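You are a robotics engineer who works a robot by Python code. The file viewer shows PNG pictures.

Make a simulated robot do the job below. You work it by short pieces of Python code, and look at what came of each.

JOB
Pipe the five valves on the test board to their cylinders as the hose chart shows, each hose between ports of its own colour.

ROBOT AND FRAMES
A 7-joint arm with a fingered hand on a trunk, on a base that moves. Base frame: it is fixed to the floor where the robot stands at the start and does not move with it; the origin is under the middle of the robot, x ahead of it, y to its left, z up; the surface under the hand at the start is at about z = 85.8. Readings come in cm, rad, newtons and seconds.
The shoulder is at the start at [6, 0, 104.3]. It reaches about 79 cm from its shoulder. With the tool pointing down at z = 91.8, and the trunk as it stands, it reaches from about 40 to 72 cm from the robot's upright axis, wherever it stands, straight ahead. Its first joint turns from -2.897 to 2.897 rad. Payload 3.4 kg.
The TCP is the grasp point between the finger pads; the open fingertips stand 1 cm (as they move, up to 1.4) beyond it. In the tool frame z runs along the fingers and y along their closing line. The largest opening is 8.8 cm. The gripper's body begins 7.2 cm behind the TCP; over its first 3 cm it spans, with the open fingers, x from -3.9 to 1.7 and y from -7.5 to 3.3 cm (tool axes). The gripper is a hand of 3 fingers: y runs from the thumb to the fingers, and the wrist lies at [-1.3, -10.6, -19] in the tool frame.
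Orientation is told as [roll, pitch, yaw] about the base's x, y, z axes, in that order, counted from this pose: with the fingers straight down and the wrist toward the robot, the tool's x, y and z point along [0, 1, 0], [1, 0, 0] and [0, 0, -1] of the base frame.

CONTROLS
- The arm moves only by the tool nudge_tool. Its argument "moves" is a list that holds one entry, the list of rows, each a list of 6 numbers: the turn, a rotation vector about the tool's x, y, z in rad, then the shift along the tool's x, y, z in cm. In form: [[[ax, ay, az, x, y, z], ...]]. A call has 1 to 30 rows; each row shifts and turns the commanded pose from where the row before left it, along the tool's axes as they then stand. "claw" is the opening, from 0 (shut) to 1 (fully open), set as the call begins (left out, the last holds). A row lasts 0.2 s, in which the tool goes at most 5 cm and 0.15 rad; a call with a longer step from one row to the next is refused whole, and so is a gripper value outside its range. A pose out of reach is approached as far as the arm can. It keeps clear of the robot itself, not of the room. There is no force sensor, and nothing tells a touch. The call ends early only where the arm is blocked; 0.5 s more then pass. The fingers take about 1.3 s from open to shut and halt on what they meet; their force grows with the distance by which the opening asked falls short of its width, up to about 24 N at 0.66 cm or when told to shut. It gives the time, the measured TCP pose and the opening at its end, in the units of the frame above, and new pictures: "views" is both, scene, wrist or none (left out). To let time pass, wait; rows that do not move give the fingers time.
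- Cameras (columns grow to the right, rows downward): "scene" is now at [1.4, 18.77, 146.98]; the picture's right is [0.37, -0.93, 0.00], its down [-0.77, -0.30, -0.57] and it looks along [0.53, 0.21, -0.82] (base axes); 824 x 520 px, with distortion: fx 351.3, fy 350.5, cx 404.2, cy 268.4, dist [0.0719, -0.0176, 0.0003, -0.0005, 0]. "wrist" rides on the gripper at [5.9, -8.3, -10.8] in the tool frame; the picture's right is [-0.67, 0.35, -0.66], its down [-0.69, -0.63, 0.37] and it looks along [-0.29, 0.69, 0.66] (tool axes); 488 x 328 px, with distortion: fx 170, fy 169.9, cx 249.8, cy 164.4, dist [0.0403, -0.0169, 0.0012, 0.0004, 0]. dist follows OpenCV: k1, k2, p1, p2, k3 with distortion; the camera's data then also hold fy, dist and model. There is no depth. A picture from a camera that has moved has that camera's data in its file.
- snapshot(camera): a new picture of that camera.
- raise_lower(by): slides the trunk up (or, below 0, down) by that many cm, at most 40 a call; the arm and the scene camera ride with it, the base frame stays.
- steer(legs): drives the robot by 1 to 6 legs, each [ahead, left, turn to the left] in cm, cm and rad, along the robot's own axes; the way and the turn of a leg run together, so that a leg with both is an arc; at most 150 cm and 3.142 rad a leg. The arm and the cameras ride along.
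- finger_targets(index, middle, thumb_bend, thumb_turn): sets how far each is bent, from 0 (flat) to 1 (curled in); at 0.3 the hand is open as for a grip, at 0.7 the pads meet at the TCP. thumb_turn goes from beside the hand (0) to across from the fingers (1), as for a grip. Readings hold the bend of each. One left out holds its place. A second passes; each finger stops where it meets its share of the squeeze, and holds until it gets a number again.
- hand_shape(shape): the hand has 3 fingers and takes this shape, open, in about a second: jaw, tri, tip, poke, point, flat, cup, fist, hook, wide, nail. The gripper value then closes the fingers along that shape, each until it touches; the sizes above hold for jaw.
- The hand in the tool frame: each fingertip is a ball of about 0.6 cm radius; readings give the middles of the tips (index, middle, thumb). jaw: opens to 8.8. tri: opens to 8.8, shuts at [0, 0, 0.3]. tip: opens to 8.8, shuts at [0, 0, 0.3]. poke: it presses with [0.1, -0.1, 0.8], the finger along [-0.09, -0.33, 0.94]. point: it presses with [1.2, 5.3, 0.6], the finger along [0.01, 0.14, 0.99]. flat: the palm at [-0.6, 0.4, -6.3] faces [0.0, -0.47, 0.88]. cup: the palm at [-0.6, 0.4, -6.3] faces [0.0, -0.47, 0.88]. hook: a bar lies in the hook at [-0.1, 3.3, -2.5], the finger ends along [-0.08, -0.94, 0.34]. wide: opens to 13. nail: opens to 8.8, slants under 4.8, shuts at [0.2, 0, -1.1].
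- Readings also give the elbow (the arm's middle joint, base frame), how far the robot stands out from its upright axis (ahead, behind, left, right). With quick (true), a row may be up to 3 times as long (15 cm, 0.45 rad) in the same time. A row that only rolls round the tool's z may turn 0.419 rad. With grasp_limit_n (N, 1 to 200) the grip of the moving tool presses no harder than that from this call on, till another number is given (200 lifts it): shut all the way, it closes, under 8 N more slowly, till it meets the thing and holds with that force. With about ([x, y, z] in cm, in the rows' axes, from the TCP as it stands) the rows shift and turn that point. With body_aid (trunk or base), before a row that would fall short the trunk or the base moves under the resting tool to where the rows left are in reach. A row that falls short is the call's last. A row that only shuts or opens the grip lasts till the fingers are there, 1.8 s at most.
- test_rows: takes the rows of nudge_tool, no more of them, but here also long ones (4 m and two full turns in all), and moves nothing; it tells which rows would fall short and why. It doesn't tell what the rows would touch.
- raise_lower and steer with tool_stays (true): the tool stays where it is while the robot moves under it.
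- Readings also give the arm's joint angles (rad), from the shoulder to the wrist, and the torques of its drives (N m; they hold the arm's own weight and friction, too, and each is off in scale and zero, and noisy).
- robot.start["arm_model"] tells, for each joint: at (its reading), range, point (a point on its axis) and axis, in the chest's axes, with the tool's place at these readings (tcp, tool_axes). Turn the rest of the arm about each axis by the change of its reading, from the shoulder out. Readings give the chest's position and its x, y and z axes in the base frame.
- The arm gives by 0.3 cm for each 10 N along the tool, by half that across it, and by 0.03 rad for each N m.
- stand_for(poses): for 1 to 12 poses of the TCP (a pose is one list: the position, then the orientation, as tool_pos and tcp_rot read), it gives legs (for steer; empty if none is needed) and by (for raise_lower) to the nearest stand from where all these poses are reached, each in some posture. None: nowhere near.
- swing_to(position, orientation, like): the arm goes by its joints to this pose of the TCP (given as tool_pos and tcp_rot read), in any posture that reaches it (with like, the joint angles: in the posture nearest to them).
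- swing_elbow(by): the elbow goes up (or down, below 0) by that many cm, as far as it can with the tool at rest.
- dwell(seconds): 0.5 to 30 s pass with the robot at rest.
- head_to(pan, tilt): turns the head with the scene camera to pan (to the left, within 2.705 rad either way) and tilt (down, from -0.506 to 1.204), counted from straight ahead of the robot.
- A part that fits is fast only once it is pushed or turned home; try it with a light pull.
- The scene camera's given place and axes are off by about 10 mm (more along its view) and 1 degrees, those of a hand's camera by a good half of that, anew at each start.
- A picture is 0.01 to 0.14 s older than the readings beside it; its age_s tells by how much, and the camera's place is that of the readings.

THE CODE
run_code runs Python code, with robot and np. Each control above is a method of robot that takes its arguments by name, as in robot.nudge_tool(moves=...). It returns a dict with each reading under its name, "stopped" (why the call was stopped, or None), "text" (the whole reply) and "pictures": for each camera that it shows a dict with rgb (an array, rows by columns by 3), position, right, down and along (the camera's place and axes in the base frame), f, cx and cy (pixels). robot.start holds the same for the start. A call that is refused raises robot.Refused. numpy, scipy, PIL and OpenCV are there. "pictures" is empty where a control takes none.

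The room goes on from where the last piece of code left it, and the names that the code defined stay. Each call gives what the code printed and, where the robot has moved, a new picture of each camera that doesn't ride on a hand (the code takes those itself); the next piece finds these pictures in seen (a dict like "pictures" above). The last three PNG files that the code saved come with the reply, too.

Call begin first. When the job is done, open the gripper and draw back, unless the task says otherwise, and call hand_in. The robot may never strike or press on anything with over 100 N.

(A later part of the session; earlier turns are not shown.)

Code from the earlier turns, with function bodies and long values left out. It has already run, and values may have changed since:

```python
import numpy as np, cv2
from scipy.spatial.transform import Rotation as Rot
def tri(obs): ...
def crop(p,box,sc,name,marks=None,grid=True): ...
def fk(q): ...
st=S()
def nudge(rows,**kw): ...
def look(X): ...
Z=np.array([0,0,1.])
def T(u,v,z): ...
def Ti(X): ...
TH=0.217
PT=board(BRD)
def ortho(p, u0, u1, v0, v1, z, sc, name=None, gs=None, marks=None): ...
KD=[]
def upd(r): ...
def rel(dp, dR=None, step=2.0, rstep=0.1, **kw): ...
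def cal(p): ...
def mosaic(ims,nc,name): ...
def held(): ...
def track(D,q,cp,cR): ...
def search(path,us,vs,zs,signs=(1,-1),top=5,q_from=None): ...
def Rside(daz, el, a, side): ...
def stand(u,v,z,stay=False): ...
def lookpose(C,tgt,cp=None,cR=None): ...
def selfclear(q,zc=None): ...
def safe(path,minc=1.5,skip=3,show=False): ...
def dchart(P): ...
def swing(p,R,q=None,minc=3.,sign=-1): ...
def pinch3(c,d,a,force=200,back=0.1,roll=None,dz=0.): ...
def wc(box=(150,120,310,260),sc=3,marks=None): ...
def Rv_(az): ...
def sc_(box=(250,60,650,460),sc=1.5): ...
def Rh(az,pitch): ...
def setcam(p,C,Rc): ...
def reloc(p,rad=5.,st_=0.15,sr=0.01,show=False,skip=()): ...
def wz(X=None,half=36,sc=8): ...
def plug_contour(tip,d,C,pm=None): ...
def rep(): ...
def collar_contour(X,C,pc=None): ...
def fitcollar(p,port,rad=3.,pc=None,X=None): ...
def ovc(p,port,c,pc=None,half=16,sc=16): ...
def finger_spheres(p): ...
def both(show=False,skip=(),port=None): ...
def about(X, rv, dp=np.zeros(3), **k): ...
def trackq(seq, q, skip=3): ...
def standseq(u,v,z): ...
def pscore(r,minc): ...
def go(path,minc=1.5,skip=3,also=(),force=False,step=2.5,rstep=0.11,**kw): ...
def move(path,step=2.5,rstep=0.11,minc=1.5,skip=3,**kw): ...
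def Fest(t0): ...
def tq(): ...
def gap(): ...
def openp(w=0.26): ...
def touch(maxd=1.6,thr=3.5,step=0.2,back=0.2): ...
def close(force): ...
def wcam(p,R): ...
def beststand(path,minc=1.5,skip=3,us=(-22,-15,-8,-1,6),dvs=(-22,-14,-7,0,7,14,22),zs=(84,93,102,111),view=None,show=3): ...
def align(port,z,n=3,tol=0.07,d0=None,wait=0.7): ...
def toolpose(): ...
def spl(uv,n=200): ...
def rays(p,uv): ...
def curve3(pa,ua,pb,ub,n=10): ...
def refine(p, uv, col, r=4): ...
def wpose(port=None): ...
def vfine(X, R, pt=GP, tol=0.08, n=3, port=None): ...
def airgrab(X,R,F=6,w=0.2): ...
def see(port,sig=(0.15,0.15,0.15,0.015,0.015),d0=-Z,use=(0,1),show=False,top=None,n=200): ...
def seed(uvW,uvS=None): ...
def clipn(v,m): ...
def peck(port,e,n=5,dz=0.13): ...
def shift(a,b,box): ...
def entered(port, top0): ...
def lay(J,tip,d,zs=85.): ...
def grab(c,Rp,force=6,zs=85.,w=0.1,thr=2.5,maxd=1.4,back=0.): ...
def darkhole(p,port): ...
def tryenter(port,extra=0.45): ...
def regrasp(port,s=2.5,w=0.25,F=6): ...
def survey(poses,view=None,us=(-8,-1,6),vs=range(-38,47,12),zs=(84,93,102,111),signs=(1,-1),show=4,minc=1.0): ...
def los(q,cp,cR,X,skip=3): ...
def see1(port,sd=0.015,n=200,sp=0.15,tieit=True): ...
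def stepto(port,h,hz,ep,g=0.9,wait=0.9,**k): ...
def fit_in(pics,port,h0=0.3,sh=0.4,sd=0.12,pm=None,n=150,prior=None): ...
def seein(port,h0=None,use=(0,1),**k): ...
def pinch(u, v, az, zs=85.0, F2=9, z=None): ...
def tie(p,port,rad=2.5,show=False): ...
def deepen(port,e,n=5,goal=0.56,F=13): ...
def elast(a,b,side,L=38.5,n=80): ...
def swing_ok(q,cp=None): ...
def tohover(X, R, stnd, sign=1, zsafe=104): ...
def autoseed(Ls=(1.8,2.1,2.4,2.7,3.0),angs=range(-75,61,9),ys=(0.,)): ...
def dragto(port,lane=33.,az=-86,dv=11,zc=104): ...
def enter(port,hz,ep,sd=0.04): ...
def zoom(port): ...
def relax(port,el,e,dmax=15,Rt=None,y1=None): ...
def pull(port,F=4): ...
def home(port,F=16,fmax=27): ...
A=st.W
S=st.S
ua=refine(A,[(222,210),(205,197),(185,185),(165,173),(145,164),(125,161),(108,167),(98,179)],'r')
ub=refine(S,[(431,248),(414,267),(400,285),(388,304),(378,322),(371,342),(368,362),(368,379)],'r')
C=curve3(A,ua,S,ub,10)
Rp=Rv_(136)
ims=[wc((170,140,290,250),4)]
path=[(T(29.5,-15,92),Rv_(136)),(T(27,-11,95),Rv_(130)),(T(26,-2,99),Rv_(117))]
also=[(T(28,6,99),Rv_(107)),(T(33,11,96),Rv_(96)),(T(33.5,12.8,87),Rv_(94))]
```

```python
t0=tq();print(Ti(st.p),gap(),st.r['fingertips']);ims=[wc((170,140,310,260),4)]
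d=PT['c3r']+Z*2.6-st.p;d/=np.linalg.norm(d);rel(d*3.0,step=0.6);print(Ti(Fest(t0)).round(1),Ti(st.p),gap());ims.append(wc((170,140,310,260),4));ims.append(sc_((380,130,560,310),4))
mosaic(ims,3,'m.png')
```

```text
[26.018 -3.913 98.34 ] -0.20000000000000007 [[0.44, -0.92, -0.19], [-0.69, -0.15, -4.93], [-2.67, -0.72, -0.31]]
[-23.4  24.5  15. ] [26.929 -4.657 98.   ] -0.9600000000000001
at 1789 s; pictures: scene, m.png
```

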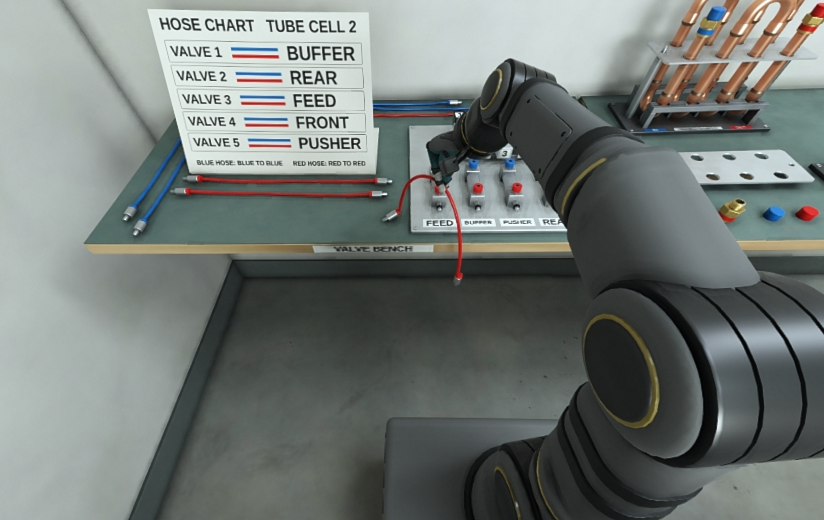

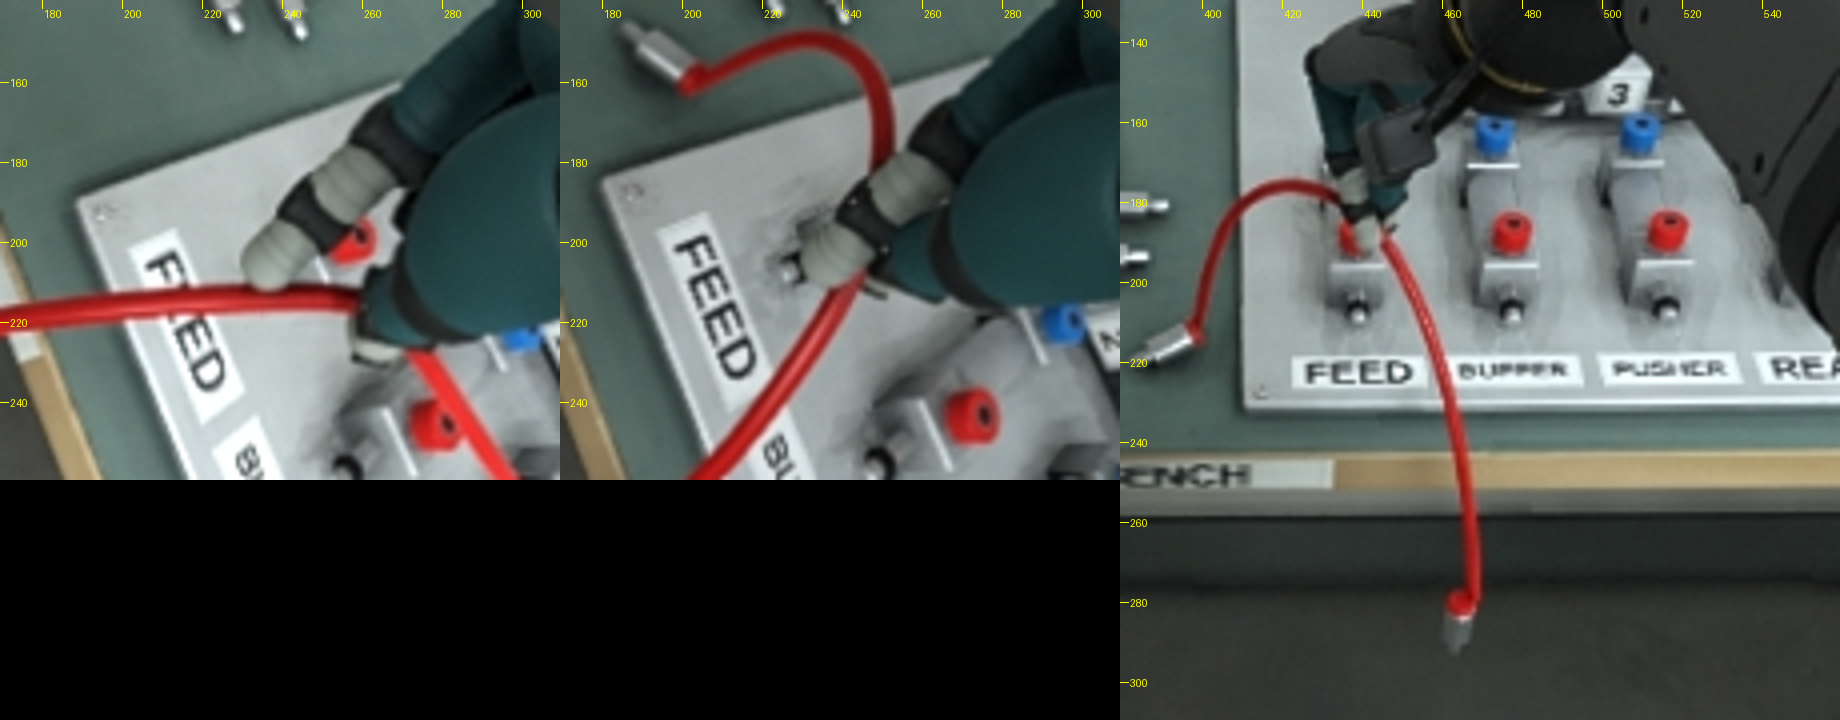

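```python
print(st.r['fingertips'])
R0=st.R.copy()
move([(T(27.5,-3,104),R0),(T(30,2,111),R0)],step=1.2);upd(robot.dwell(seconds=1.))
wpose();look(T(30,3,95));both();mosaic([crop(st.W,(60,40,340,328),3.2,None),crop(st.S,(280,130,520,380),3.6,None)],2,'m.png');print(st.r['fingertips'],st.q.round(2))
```

```text
[[0.39, -0.91, -0.15], [-0.68, -0.12, -4.84], [-1.01, 0.05, 0.07]]
[[0.39, -0.91, -0.15], [-0.68, -0.12, -4.84], [-1.01, 0.05, 0.07]] [-0.27  0.26 -0.01  1.01  0.17  1.25 -0.27]
at 1800 s; pictures: scene, m.png
```

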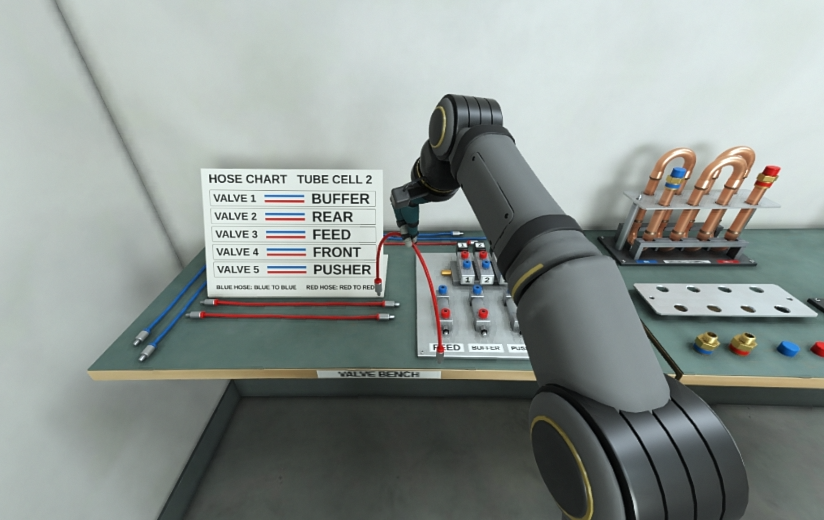

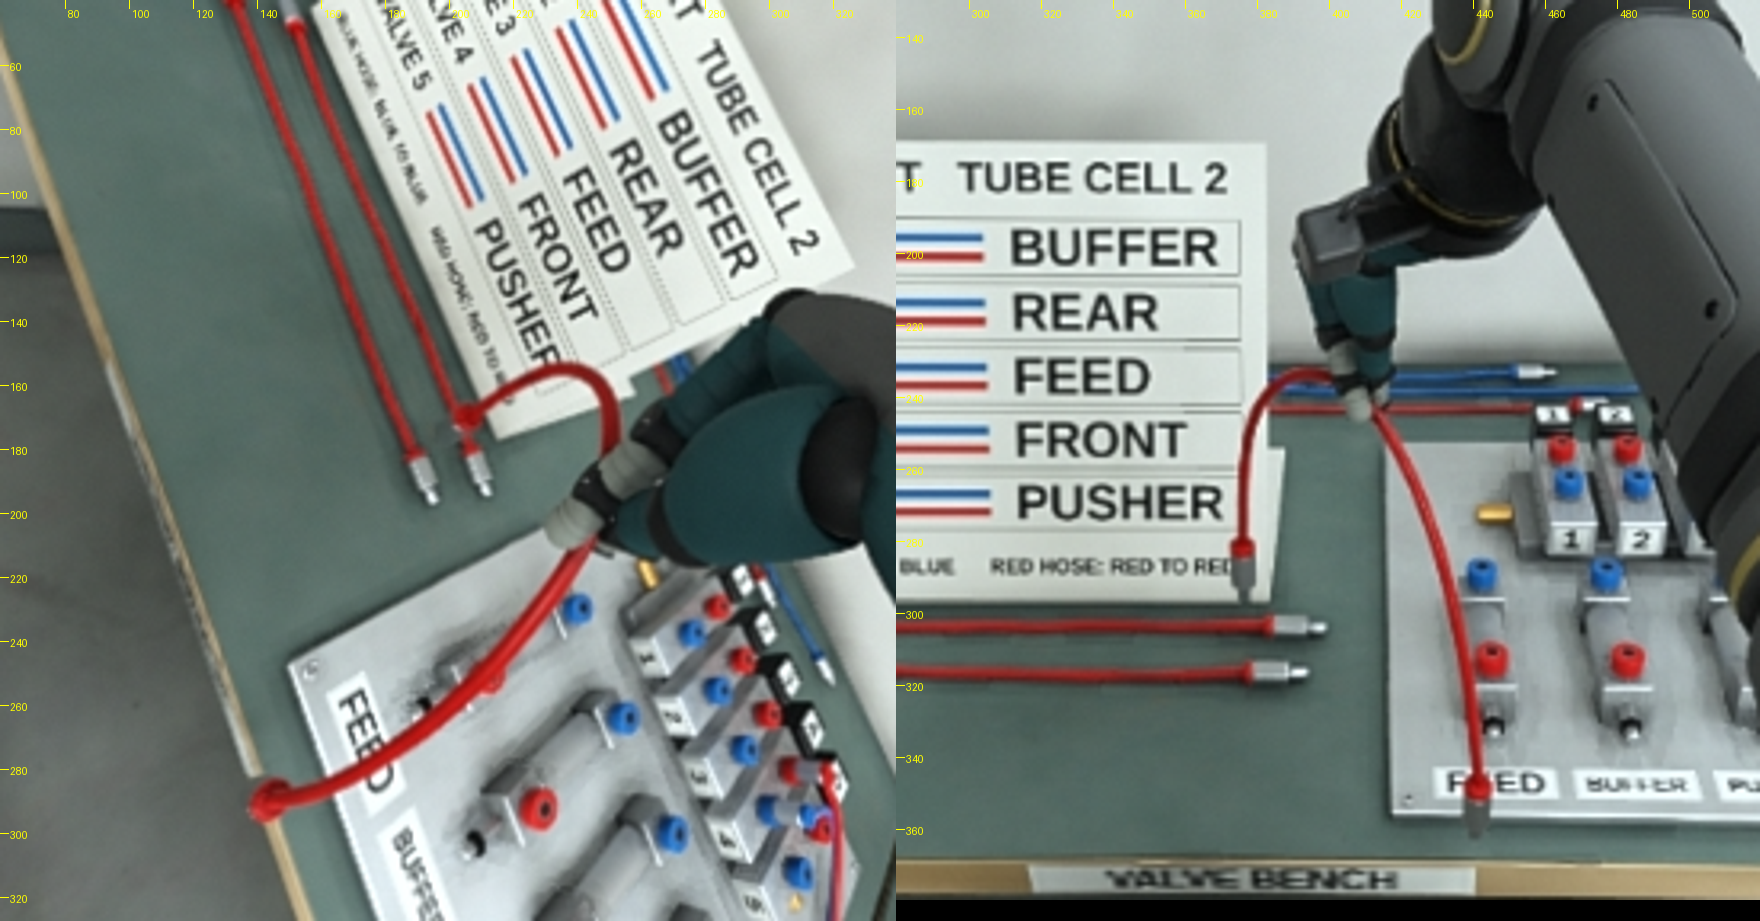

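```python
Ja=tri([(st.W,(205,170)),(st.S,(376,282))]);Jb=tri([(st.W,(143,290)),(st.S,(441.5,348))]);print(Ti(Ja[0]),Ja[1],Ti(Jb[0]),Jb[1],Ti(st.p))
d=Ti(Ja[0]-Jb[0]);print(np.degrees(np.arctan2(d[1],d[0])),np.degrees(np.arctan2(*Ti(st.R[:,0])[[1,0]])))
```

```text
[ 31.776   8.044 101.215] [array([-1.1,  2.1]), array([-1.5, -1.1])] [27.598 -5.131 88.5  ] [array([-0.3, -5.9]), array([ 3.9, -0.6])] [ 29.745   2.033 111.03 ]
72.4057080291492 159.26941265219384
at 1800 s; pictures: none, as the robot has not moved
```

```python
print(Ti(st.R.T).round(2),Ti(st.fR.T).round(2),st.r['tcp_rot'])
both(True);print(Ti(st.wp['position']),Ti(st.W['position']),Ti(st.S['position']))
mosaic([crop(st.W,(60,40,340,328),3.2,None),crop(st.S,(280,130,520,380),3.6,None)],2,'m.png')
```

```text
[[-0.94  0.35 -0.01]
 [ 0.35  0.94  0.01]
 [ 0.01  0.   -1.  ]] [[-0.76  0.65 -0.  ]
 [ 0.65  0.76  0.01]
 [ 0.01  0.   -1.  ]] [-0.003, -0.005, 0.736]
no ports
reloc ['c1b', 'c2b', 'c1r', 'v1b', 'v2b'] dt [-0.02 -0.01 -0.01] dr [-0.001  0.001  0.   ] res 0.18
[ 20.034  -0.626 122.044] [ 20.034  -0.626 122.044] [-19.068   1.578 139.414]
at 1803 s; pictures: m.png
```

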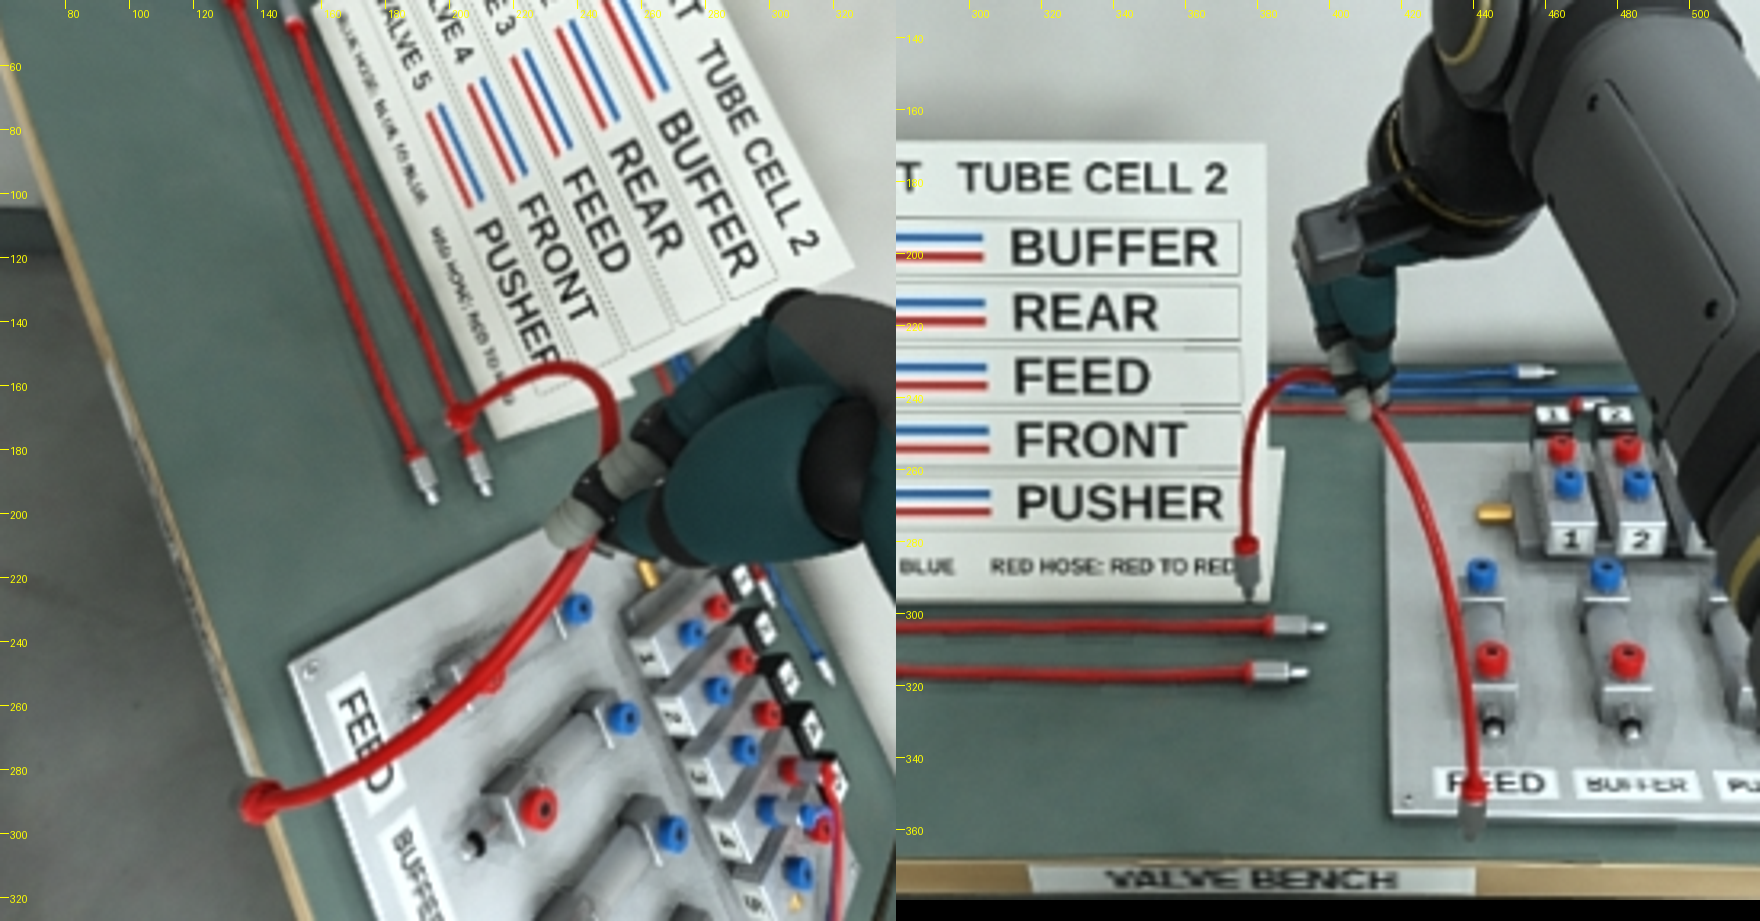

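```python
p,R=fk(st.q)[:2];print('fk',Ti(st.cp+st.cR@p),Ti((st.cR@R).T).round(2));print('read',Ti(st.p),np.degrees(TH))
raw=st.wp['raw'];print({k:(np.round(Ti(v),2) if k in('position','right','down','along') else v) for k,v in raw.items() if k!='rgb'})
print(st.r['text'])
```

```text
fk [ 29.866   2.065 110.955] [[-0.5   0.87 -0.  ]
 [ 0.87  0.5   0.  ]
 [ 0.   -0.   -1.  ]]
read [ 29.745   2.033 111.03 ] 12.433184154338864
{'position': array([ 19.49,   2.8 , 121.84]), 'right': array([ 0.63, -0.41,  0.66]), 'down': array([-0.2 , -0.91, -0.37]), 'along': array([ 0.75,  0.1 , -0.66]), 'f': 170.0, 'cx': 249.8, 'cy': 164.4, 'fy': 169.9, 'dist': array([ 0.04 , -0.017,  0.001,  0.   ,  0.   ]), 'model': 'radial', 'age_s': 0.035, 'tp': array([ 28.61,   8.39, 111.03]), 'tR': array([[-0.99 ,  0.144,  0.007],
       [ 0.144,  0.99 ,  0.005],
       [-0.006,  0.006, -1.   ]]), 'cam': 'wrist', 'tips': array([[ 0.39, -0.91, -0.15],
       [-0.68, -0.12, -4.84],
       [-1.01,  0.05,  0.07]]), 'q': array([-0.272,  0.255, -0.012,  1.012,  0.169,  1.248, -0.271]), 'base': array([-18.49 , -18.61 ,   0.207]), 'head': array([0.033, 0.614]), 'cp': array([-18.59, -18.25,  93.01]), 'cR': array([[ 0.979, -0.206, -0.   ],
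       [ 0.206,  0.979,  0.001],
       [ 0.   , -0.001,  1.   ]]), 't': 1798.6, 'fz': (array([ 28.615,   8.317, 110.968]), array([[-0.882,  0.471,  0.007],
       [ 0.471,  0.882,  0.002],
       [-0.005,  0.005, -1.   ]]))}
time_s: 1798.6
tool_pos: [28.61, 8.39, 111.03]
tcp_rot: [-0.003, -0.005, 0.736]
width: 0.0
shape: tip
bend: [0.74, 1.0, 0.7, 1.0]
fingertips: [[0.39, -0.91, -0.15], [-0.68, -0.12, -4.84], [-1.01, 0.05, 0.07]]
joint angles: [-0.272, 0.255, -0.012, 1.012, 0.169, 1.248, -0.271]
joint torques: [-0.92, -10.05, -0.26, -6.07, 0.12, -0.67, -0.07]
elbow: [-4.1, -12.39, 117.48]
trunk travel left (down, up): [-40.3, 18.7]
robot x, y, heading: [-18.49, -18.61, 0.207]
stands out: [55.6, 27.9, 27.9, 27.2]
chest position: [-18.59, -18.25, 93.01]
chest axes: [[0.9786, 0.2057, 0.0002], [-0.2057, 0.9786, -0.0007], [-0.0004, 0.0007, 1.0]]
head pan, tilt: [0.033, 0.614]
at 1803 s; pictures: none, as the robot has not moved
```

```python
R0=np.array([[0,1,0],[1,0,0],[0,0,-1.]])
import types,dis
def gl(code):
    s={i.argval for i in dis.get_instructions(code) if i.opname=='LOAD_GLOBAL'}
    for c in code.co_consts:
        if isinstance(c,types.CodeType): s|=gl(c)
    return s
used={}
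for n,f in list(globals().items()):
    if isinstance(f,types.FunctionType) and f.__globals__ is globals():
        for g in gl(f.__code__):
            if g in globals() and not callable(globals()[g]) and not isinstance(globals()[g],types.ModuleType): used.setdefault(g,[]).append(n)
print({k:v[:3] for k,v in used.items()})
KD[:]=[k for k in KD if np.abs(Rot.from_matrix((k[2]@fk(k[0])[1]).T@k[4]).magnitude())<0.1]
both(True);print(Ti(st.R.T).round(2))
mosaic([crop(st.W,(60,40,340,328),3.2,None),crop(st.S,(280,130,520,380),3.6,None)],2,'m.png')
```

```text
{'R0': ['rpy2R', 'R2rpy'], 'T0R': ['fk'], 'q0': ['fk'], 'T0p': ['fk'], 'JP': ['fk'], 'JA': ['fk'], 'KD': ['upd'], 'st': ['upd', 'goto', 'look'], 'robot': ['snap', 'nudge', 'head'], 'QR': ['ik', 'ik_near', 'track'], 'c': ['hv'], 'V': ['T', 'Ti', 'ortho'], 'Z': ['T', 'Ti', 'board'], 'U': ['T', 'Ti', 'ortho'], 'HP': ['handpts', 'armpts', 'iks'], 'CW_t': ['camlook', 'pose_src', 'campose'], 'CW_R': ['camlook', 'pose_src', 'campose'], 'names': ['match', 'match2'], 'PT': ['match', 'match2', 'reloc'], 'DISC': ['findport'], 'RING': ['findport'], 'XH': ['cal'], 'XW': ['cal'], 'BOX': ['clear'], 'TH': ['chest', 'basepos', 'drive'], 'PM': ['plug_contour'], 'ims': ['pinch', 'rep', 'regrasp'], 'snaps': ['rec'], 'ZP': ['laypath'], 'GP3': ['pinch3'], 'GP': ['seein', 'touch', 'grab'], 'PC': ['collar_contour']}
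no ports
reloc ['c1b', 'c2b', 'c1r', 'v1b', 'v2b'] dt [-0.02 -0.01 -0.01] dr [-0.001  0.001  0.   ] res 0.2
[[-0.94  0.35 -0.01]
 [ 0.35  0.94  0.01]
 [ 0.01  0.   -1.  ]]
at 1803 s; pictures: m.png
```

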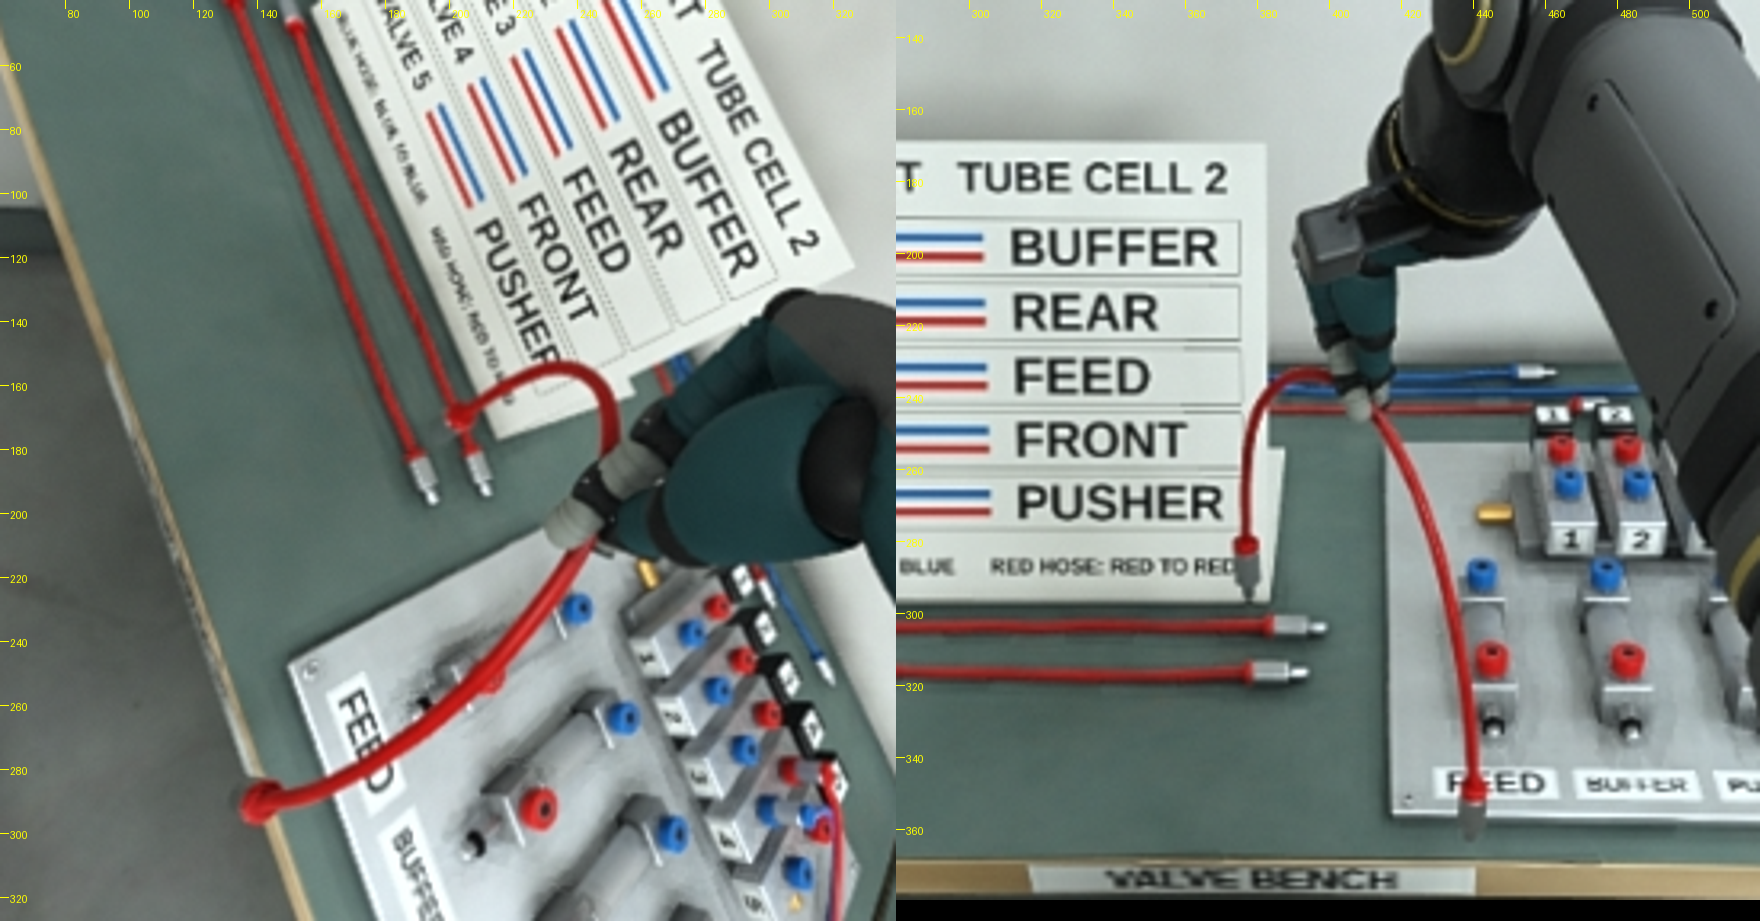

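```python
upd(robot.dwell(seconds=1.));both(True);print(Ti(st.R.T).round(2))
Ja=tri([(st.W,(203,170)),(st.S,(377,281))]);Jb=tri([(st.W,(141,290)),(st.S,(440.5,348.5))]);print(Ti(Ja[0]),Ja[1],Ti(Jb[0]),Jb[1],Ti(st.p))
d=Ti(Ja[0]-Jb[0]);print(np.degrees(np.arctan2(d[1],d[0])))
```

```text
reloc ['c1b', 'c2b', 'c3b', 'c2r', 'v1b', 'v2b', 'v3b', 'v5b', 'v5r'] dt [-0.2   0.02 -0.01] dr [-0.     0.     0.002] res 0.62
reloc ['c1b', 'c2b', 'c1r', 'v1b', 'v2b'] dt [-0.02 -0.01 -0.01] dr [-0.001  0.001  0.001] res 0.2
[[-0.5   0.87 -0.  ]
 [ 0.87  0.5   0.  ]
 [ 0.01 -0.   -1.  ]]
[35.225  8.001 98.603] [array([0., 0.]), array([-0., -0.])] [24.182 -3.757 91.93 ] [array([0.1, 0.2]), array([-0.2,  0. ])] [ 29.745   2.033 111.03 ]
46.79730924994746
at 1804 s; pictures: scene
```

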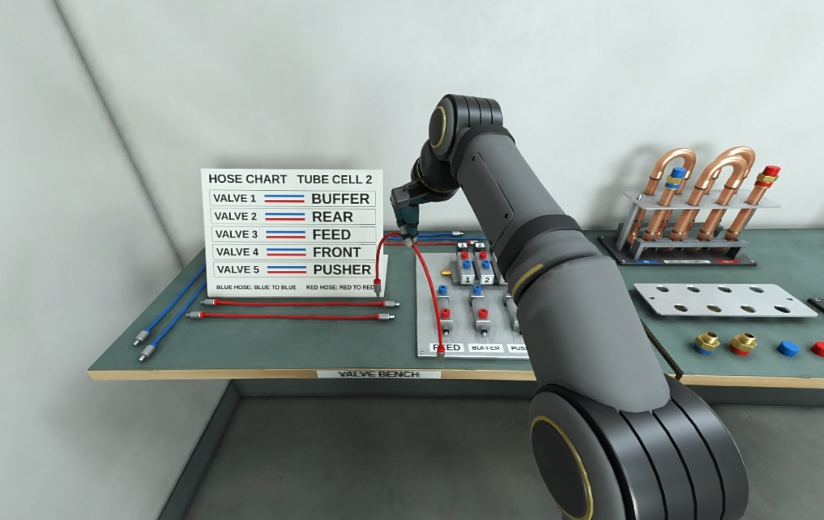

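```python
Rp=Rv_(163)
path=[(T(34,10,111),Rv_(140)),(T(34.5,20,111),Rp)];also=[(T(34.5,21,107),Rp),(T(34.5,27,100),Rp),(T(34.5,29,93),Rp),(T(34.5,29,87),Rp)]
go(path,also=also,step=1.5,force=True);upd(robot.dwell(seconds=2.5))
move(also[:2],step=0.8);look(T(34,25,88));ims=[sc_((250,150,550,400),3)]
move(also[2:3],step=0.8);ims.append(sc_((250,150,550,400),3));mosaic(ims,2,'m.png')
```

```text
1.89 (-15, 4.0, 93) 0.36 0.86 (5.0, 'table', 3) [-0.29  0.44  0.06  1.54  0.65  0.86 -1.29] 
base [-14.727   4.127  -0.011]
at 1823 s; pictures: scene, m.png
```

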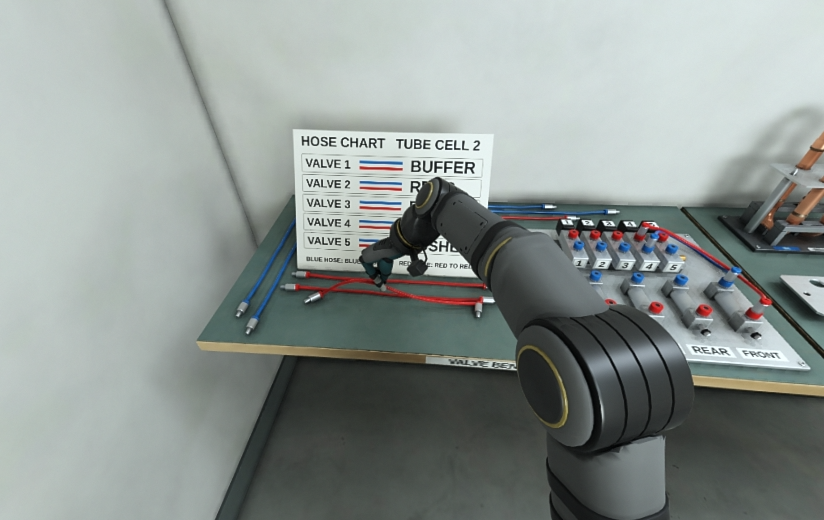

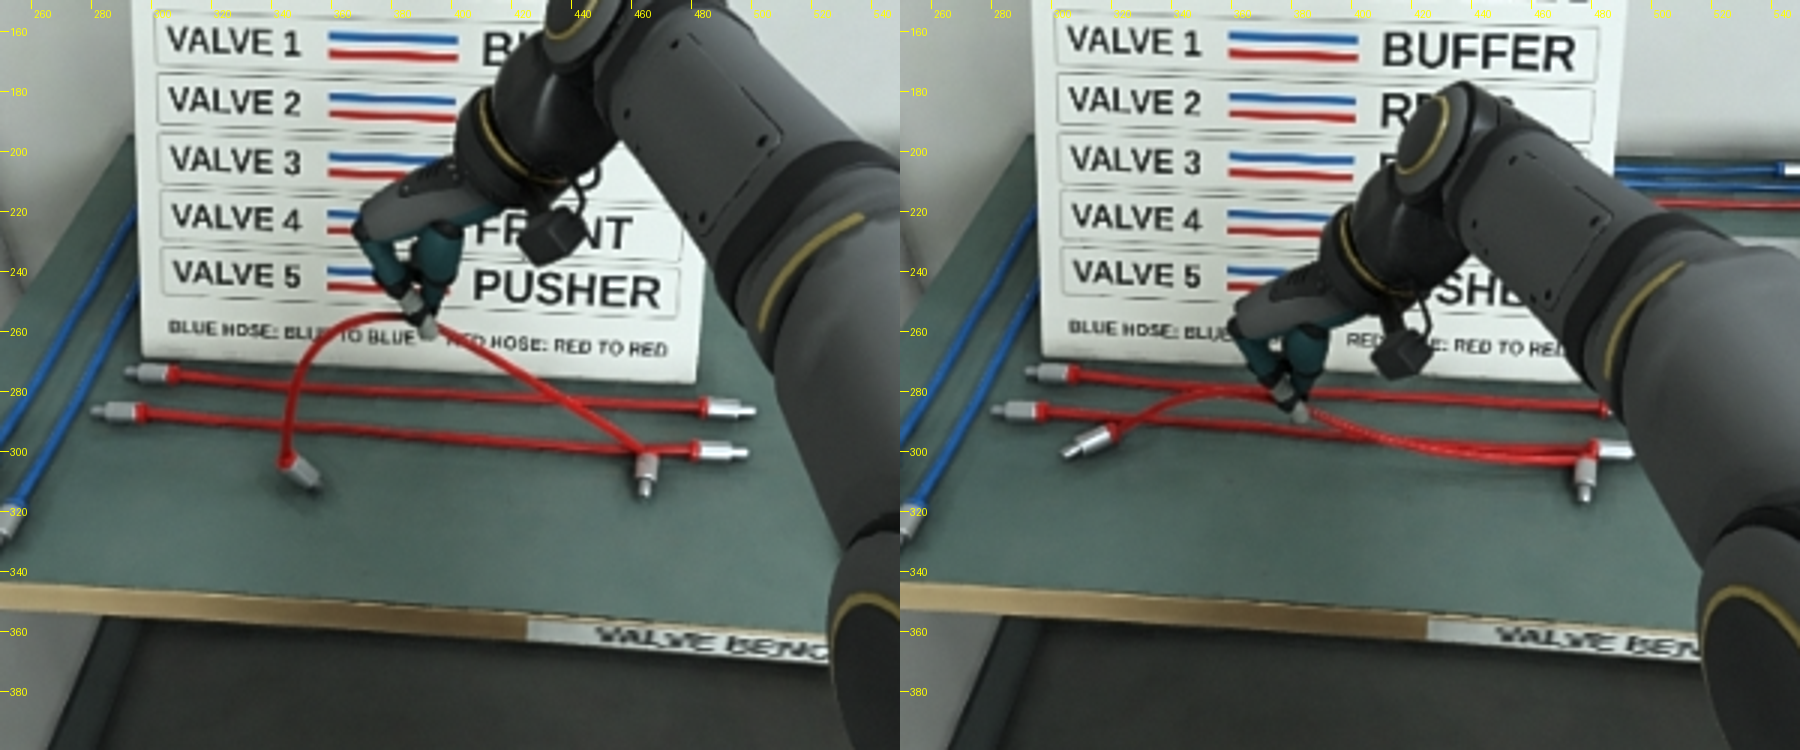

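```python
move([(T(33,30,89.5),Rp),(T(33,30.5,87.3),Rp)],step=0.8);openp(0.3);print(st.r['fingertips'])
move([(T(33,30.5,96),Rp)],step=1.)
p=cal(look(T(34,25,85)));ortho(p,22,52,-5,62,85.5,22,'o.png')
```

```text
[[0.54, -1.23, -0.65], [-0.81, -0.29, -3.98], [-0.71, -0.52, -0.38]]
at 1834 s; pictures: scene, o.png
```

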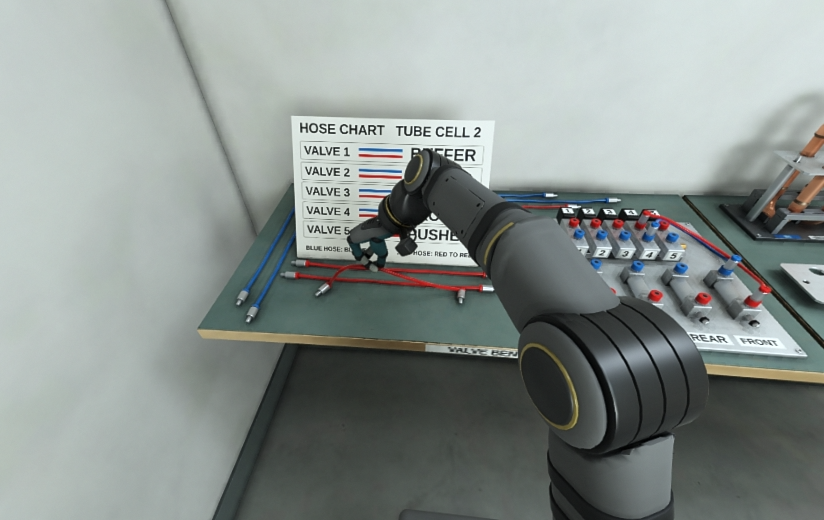

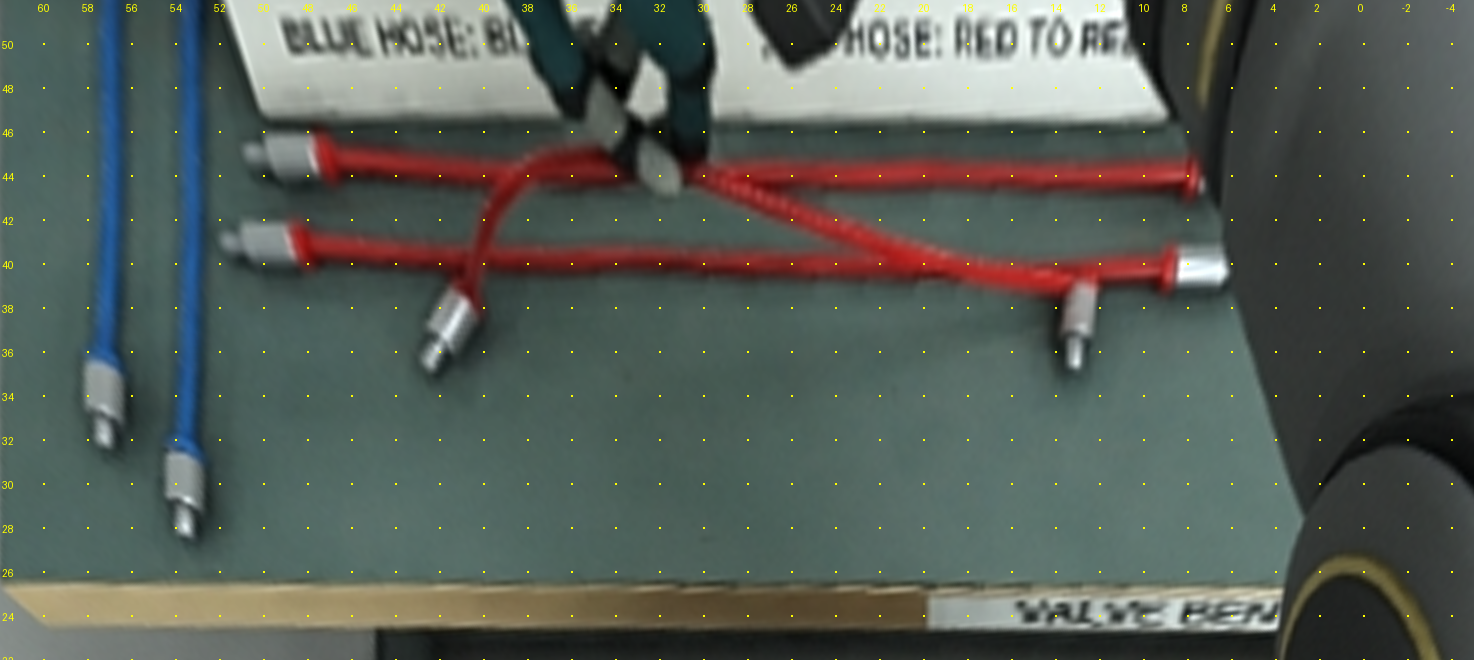

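```python
move([(T(33,30.5,88),Rp)],step=1.)
nudge([[0]*6]*4,claw=0.5,grasp_limit_n=200);upd(robot.dwell(seconds=1.));print(st.r['fingertips'],st.r['bend'])
mosaic([wc((170,140,310,260),5),sc_((320,230,440,330),6)],2,'m.png')
```

```text
[[0.53, -1.39, -0.83], [-0.81, -0.29, -3.98], [-0.68, -0.59, -0.37]] [0.79, 0.93, 0.44, 1.0]
at 1845 s; pictures: scene, m.png
```

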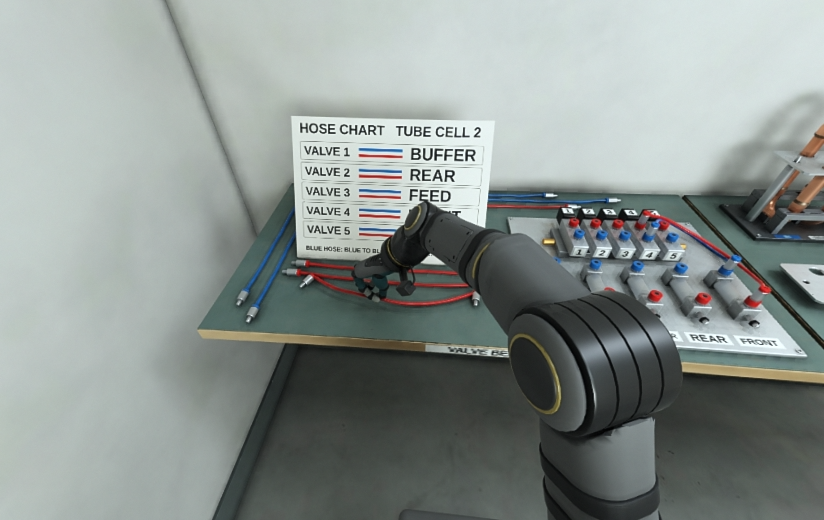

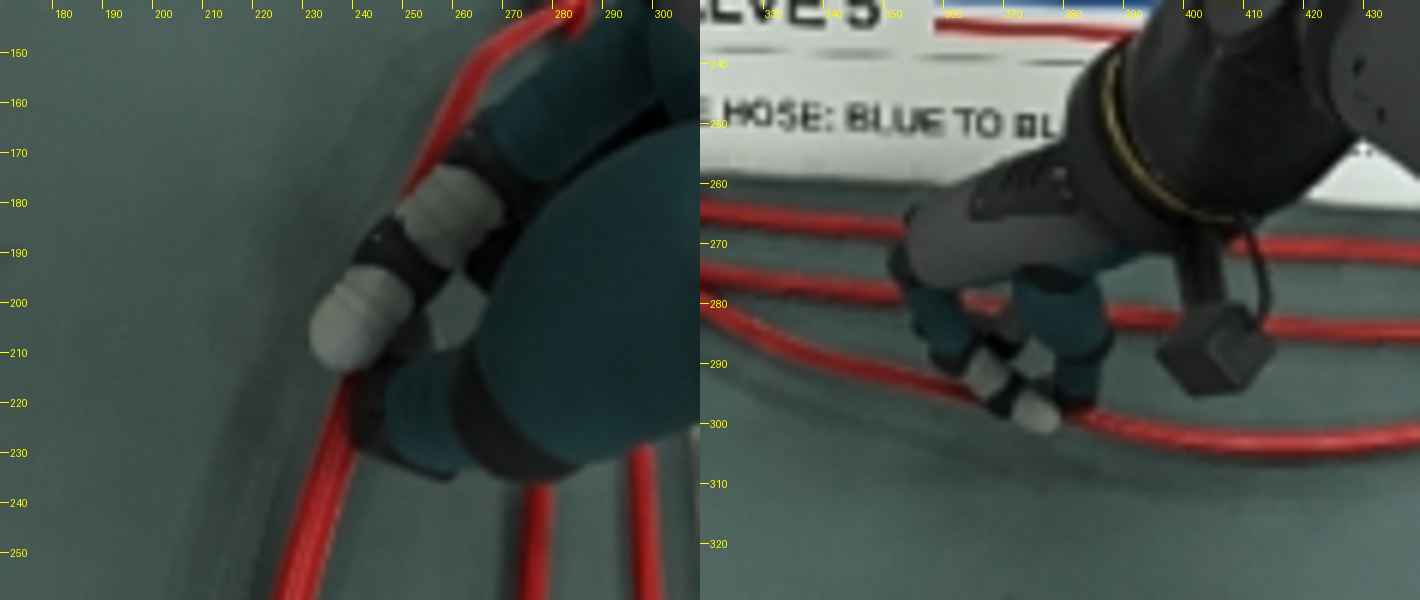

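```python
ims=[]
for kw in [dict(index=0.95,thumb_bend=0.3),dict(index=0.3,thumb_bend=0.3)]:
    upd(robot.finger_targets(**kw));upd(robot.dwell(seconds=0.6));print(kw,st.r['fingertips'],st.r['bend']);ims+=[wc((170,140,310,260),4),sc_((320,230,440,330),4.8)]
mosaic(ims,2,'m.png')
```

```text
{'index': 0.95, 'thumb_bend': 0.3} [[0.44, -1.55, -2.59], [-0.81, -0.29, -3.98], [1.19, -5.07, 0.09]] [0.87, 0.93, 0.34, 0.91]
{'index': 0.3, 'thumb_bend': 0.3} [[0.46, 3.03, 0.32], [-0.81, -0.29, -3.98], [1.19, -5.07, 0.09]] [0.49, 0.93, 0.34, 0.9]
at 1851 s; pictures: scene, m.png
```

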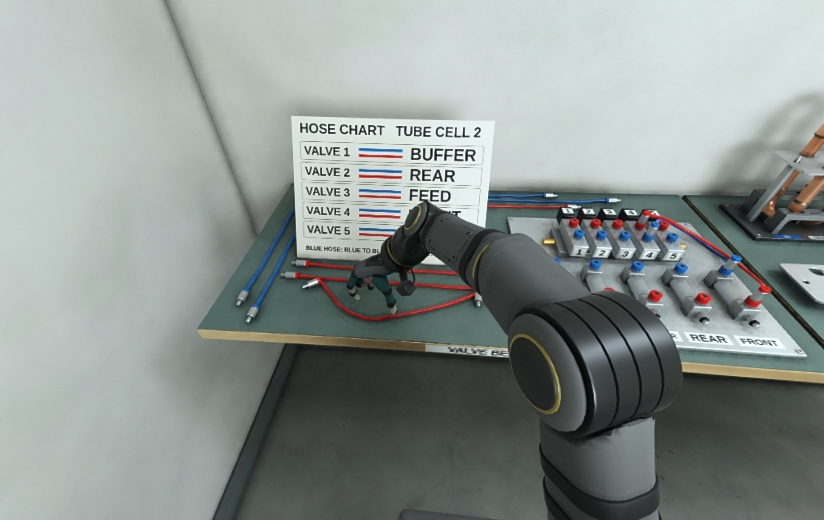

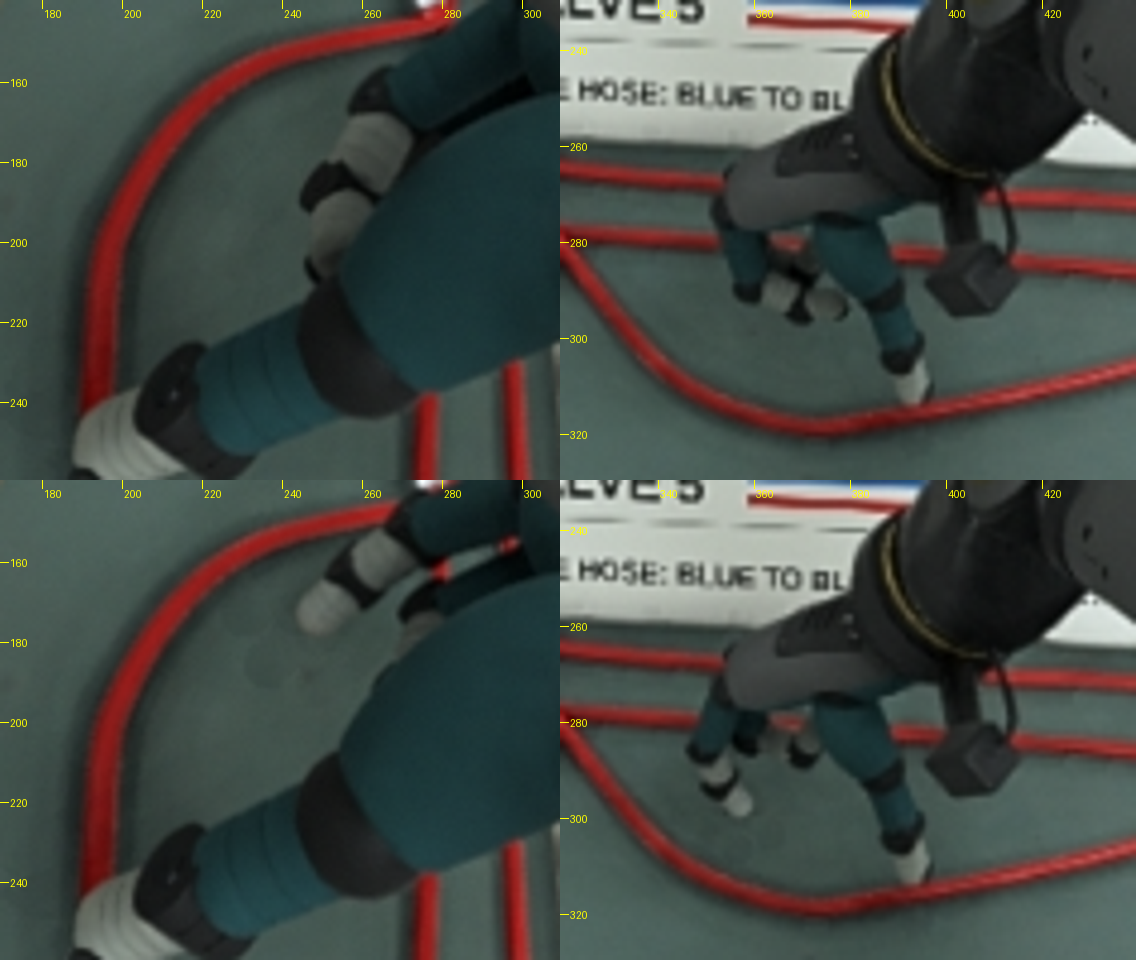

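```python
move([(st.p+Z*12,Rp)]);upd(robot.hand_shape(shape='tip'));openp(0.2);print(st.r['fingertips'])
move([(T(36,8,104),Rv_(150))])
p=cal(look(T(34,25,85)));ortho(p,22,52,-5,62,85.5,22,'o.png')
wpose();crop(st.W,(0,0,488,328),3,'w.png')
```

```text
[[0.06, 1.35, 0.29], [-0.69, -0.27, -3.97], [0.02, -1.61, 0.3]]
at 1859 s; pictures: scene, o.png, w.png
```

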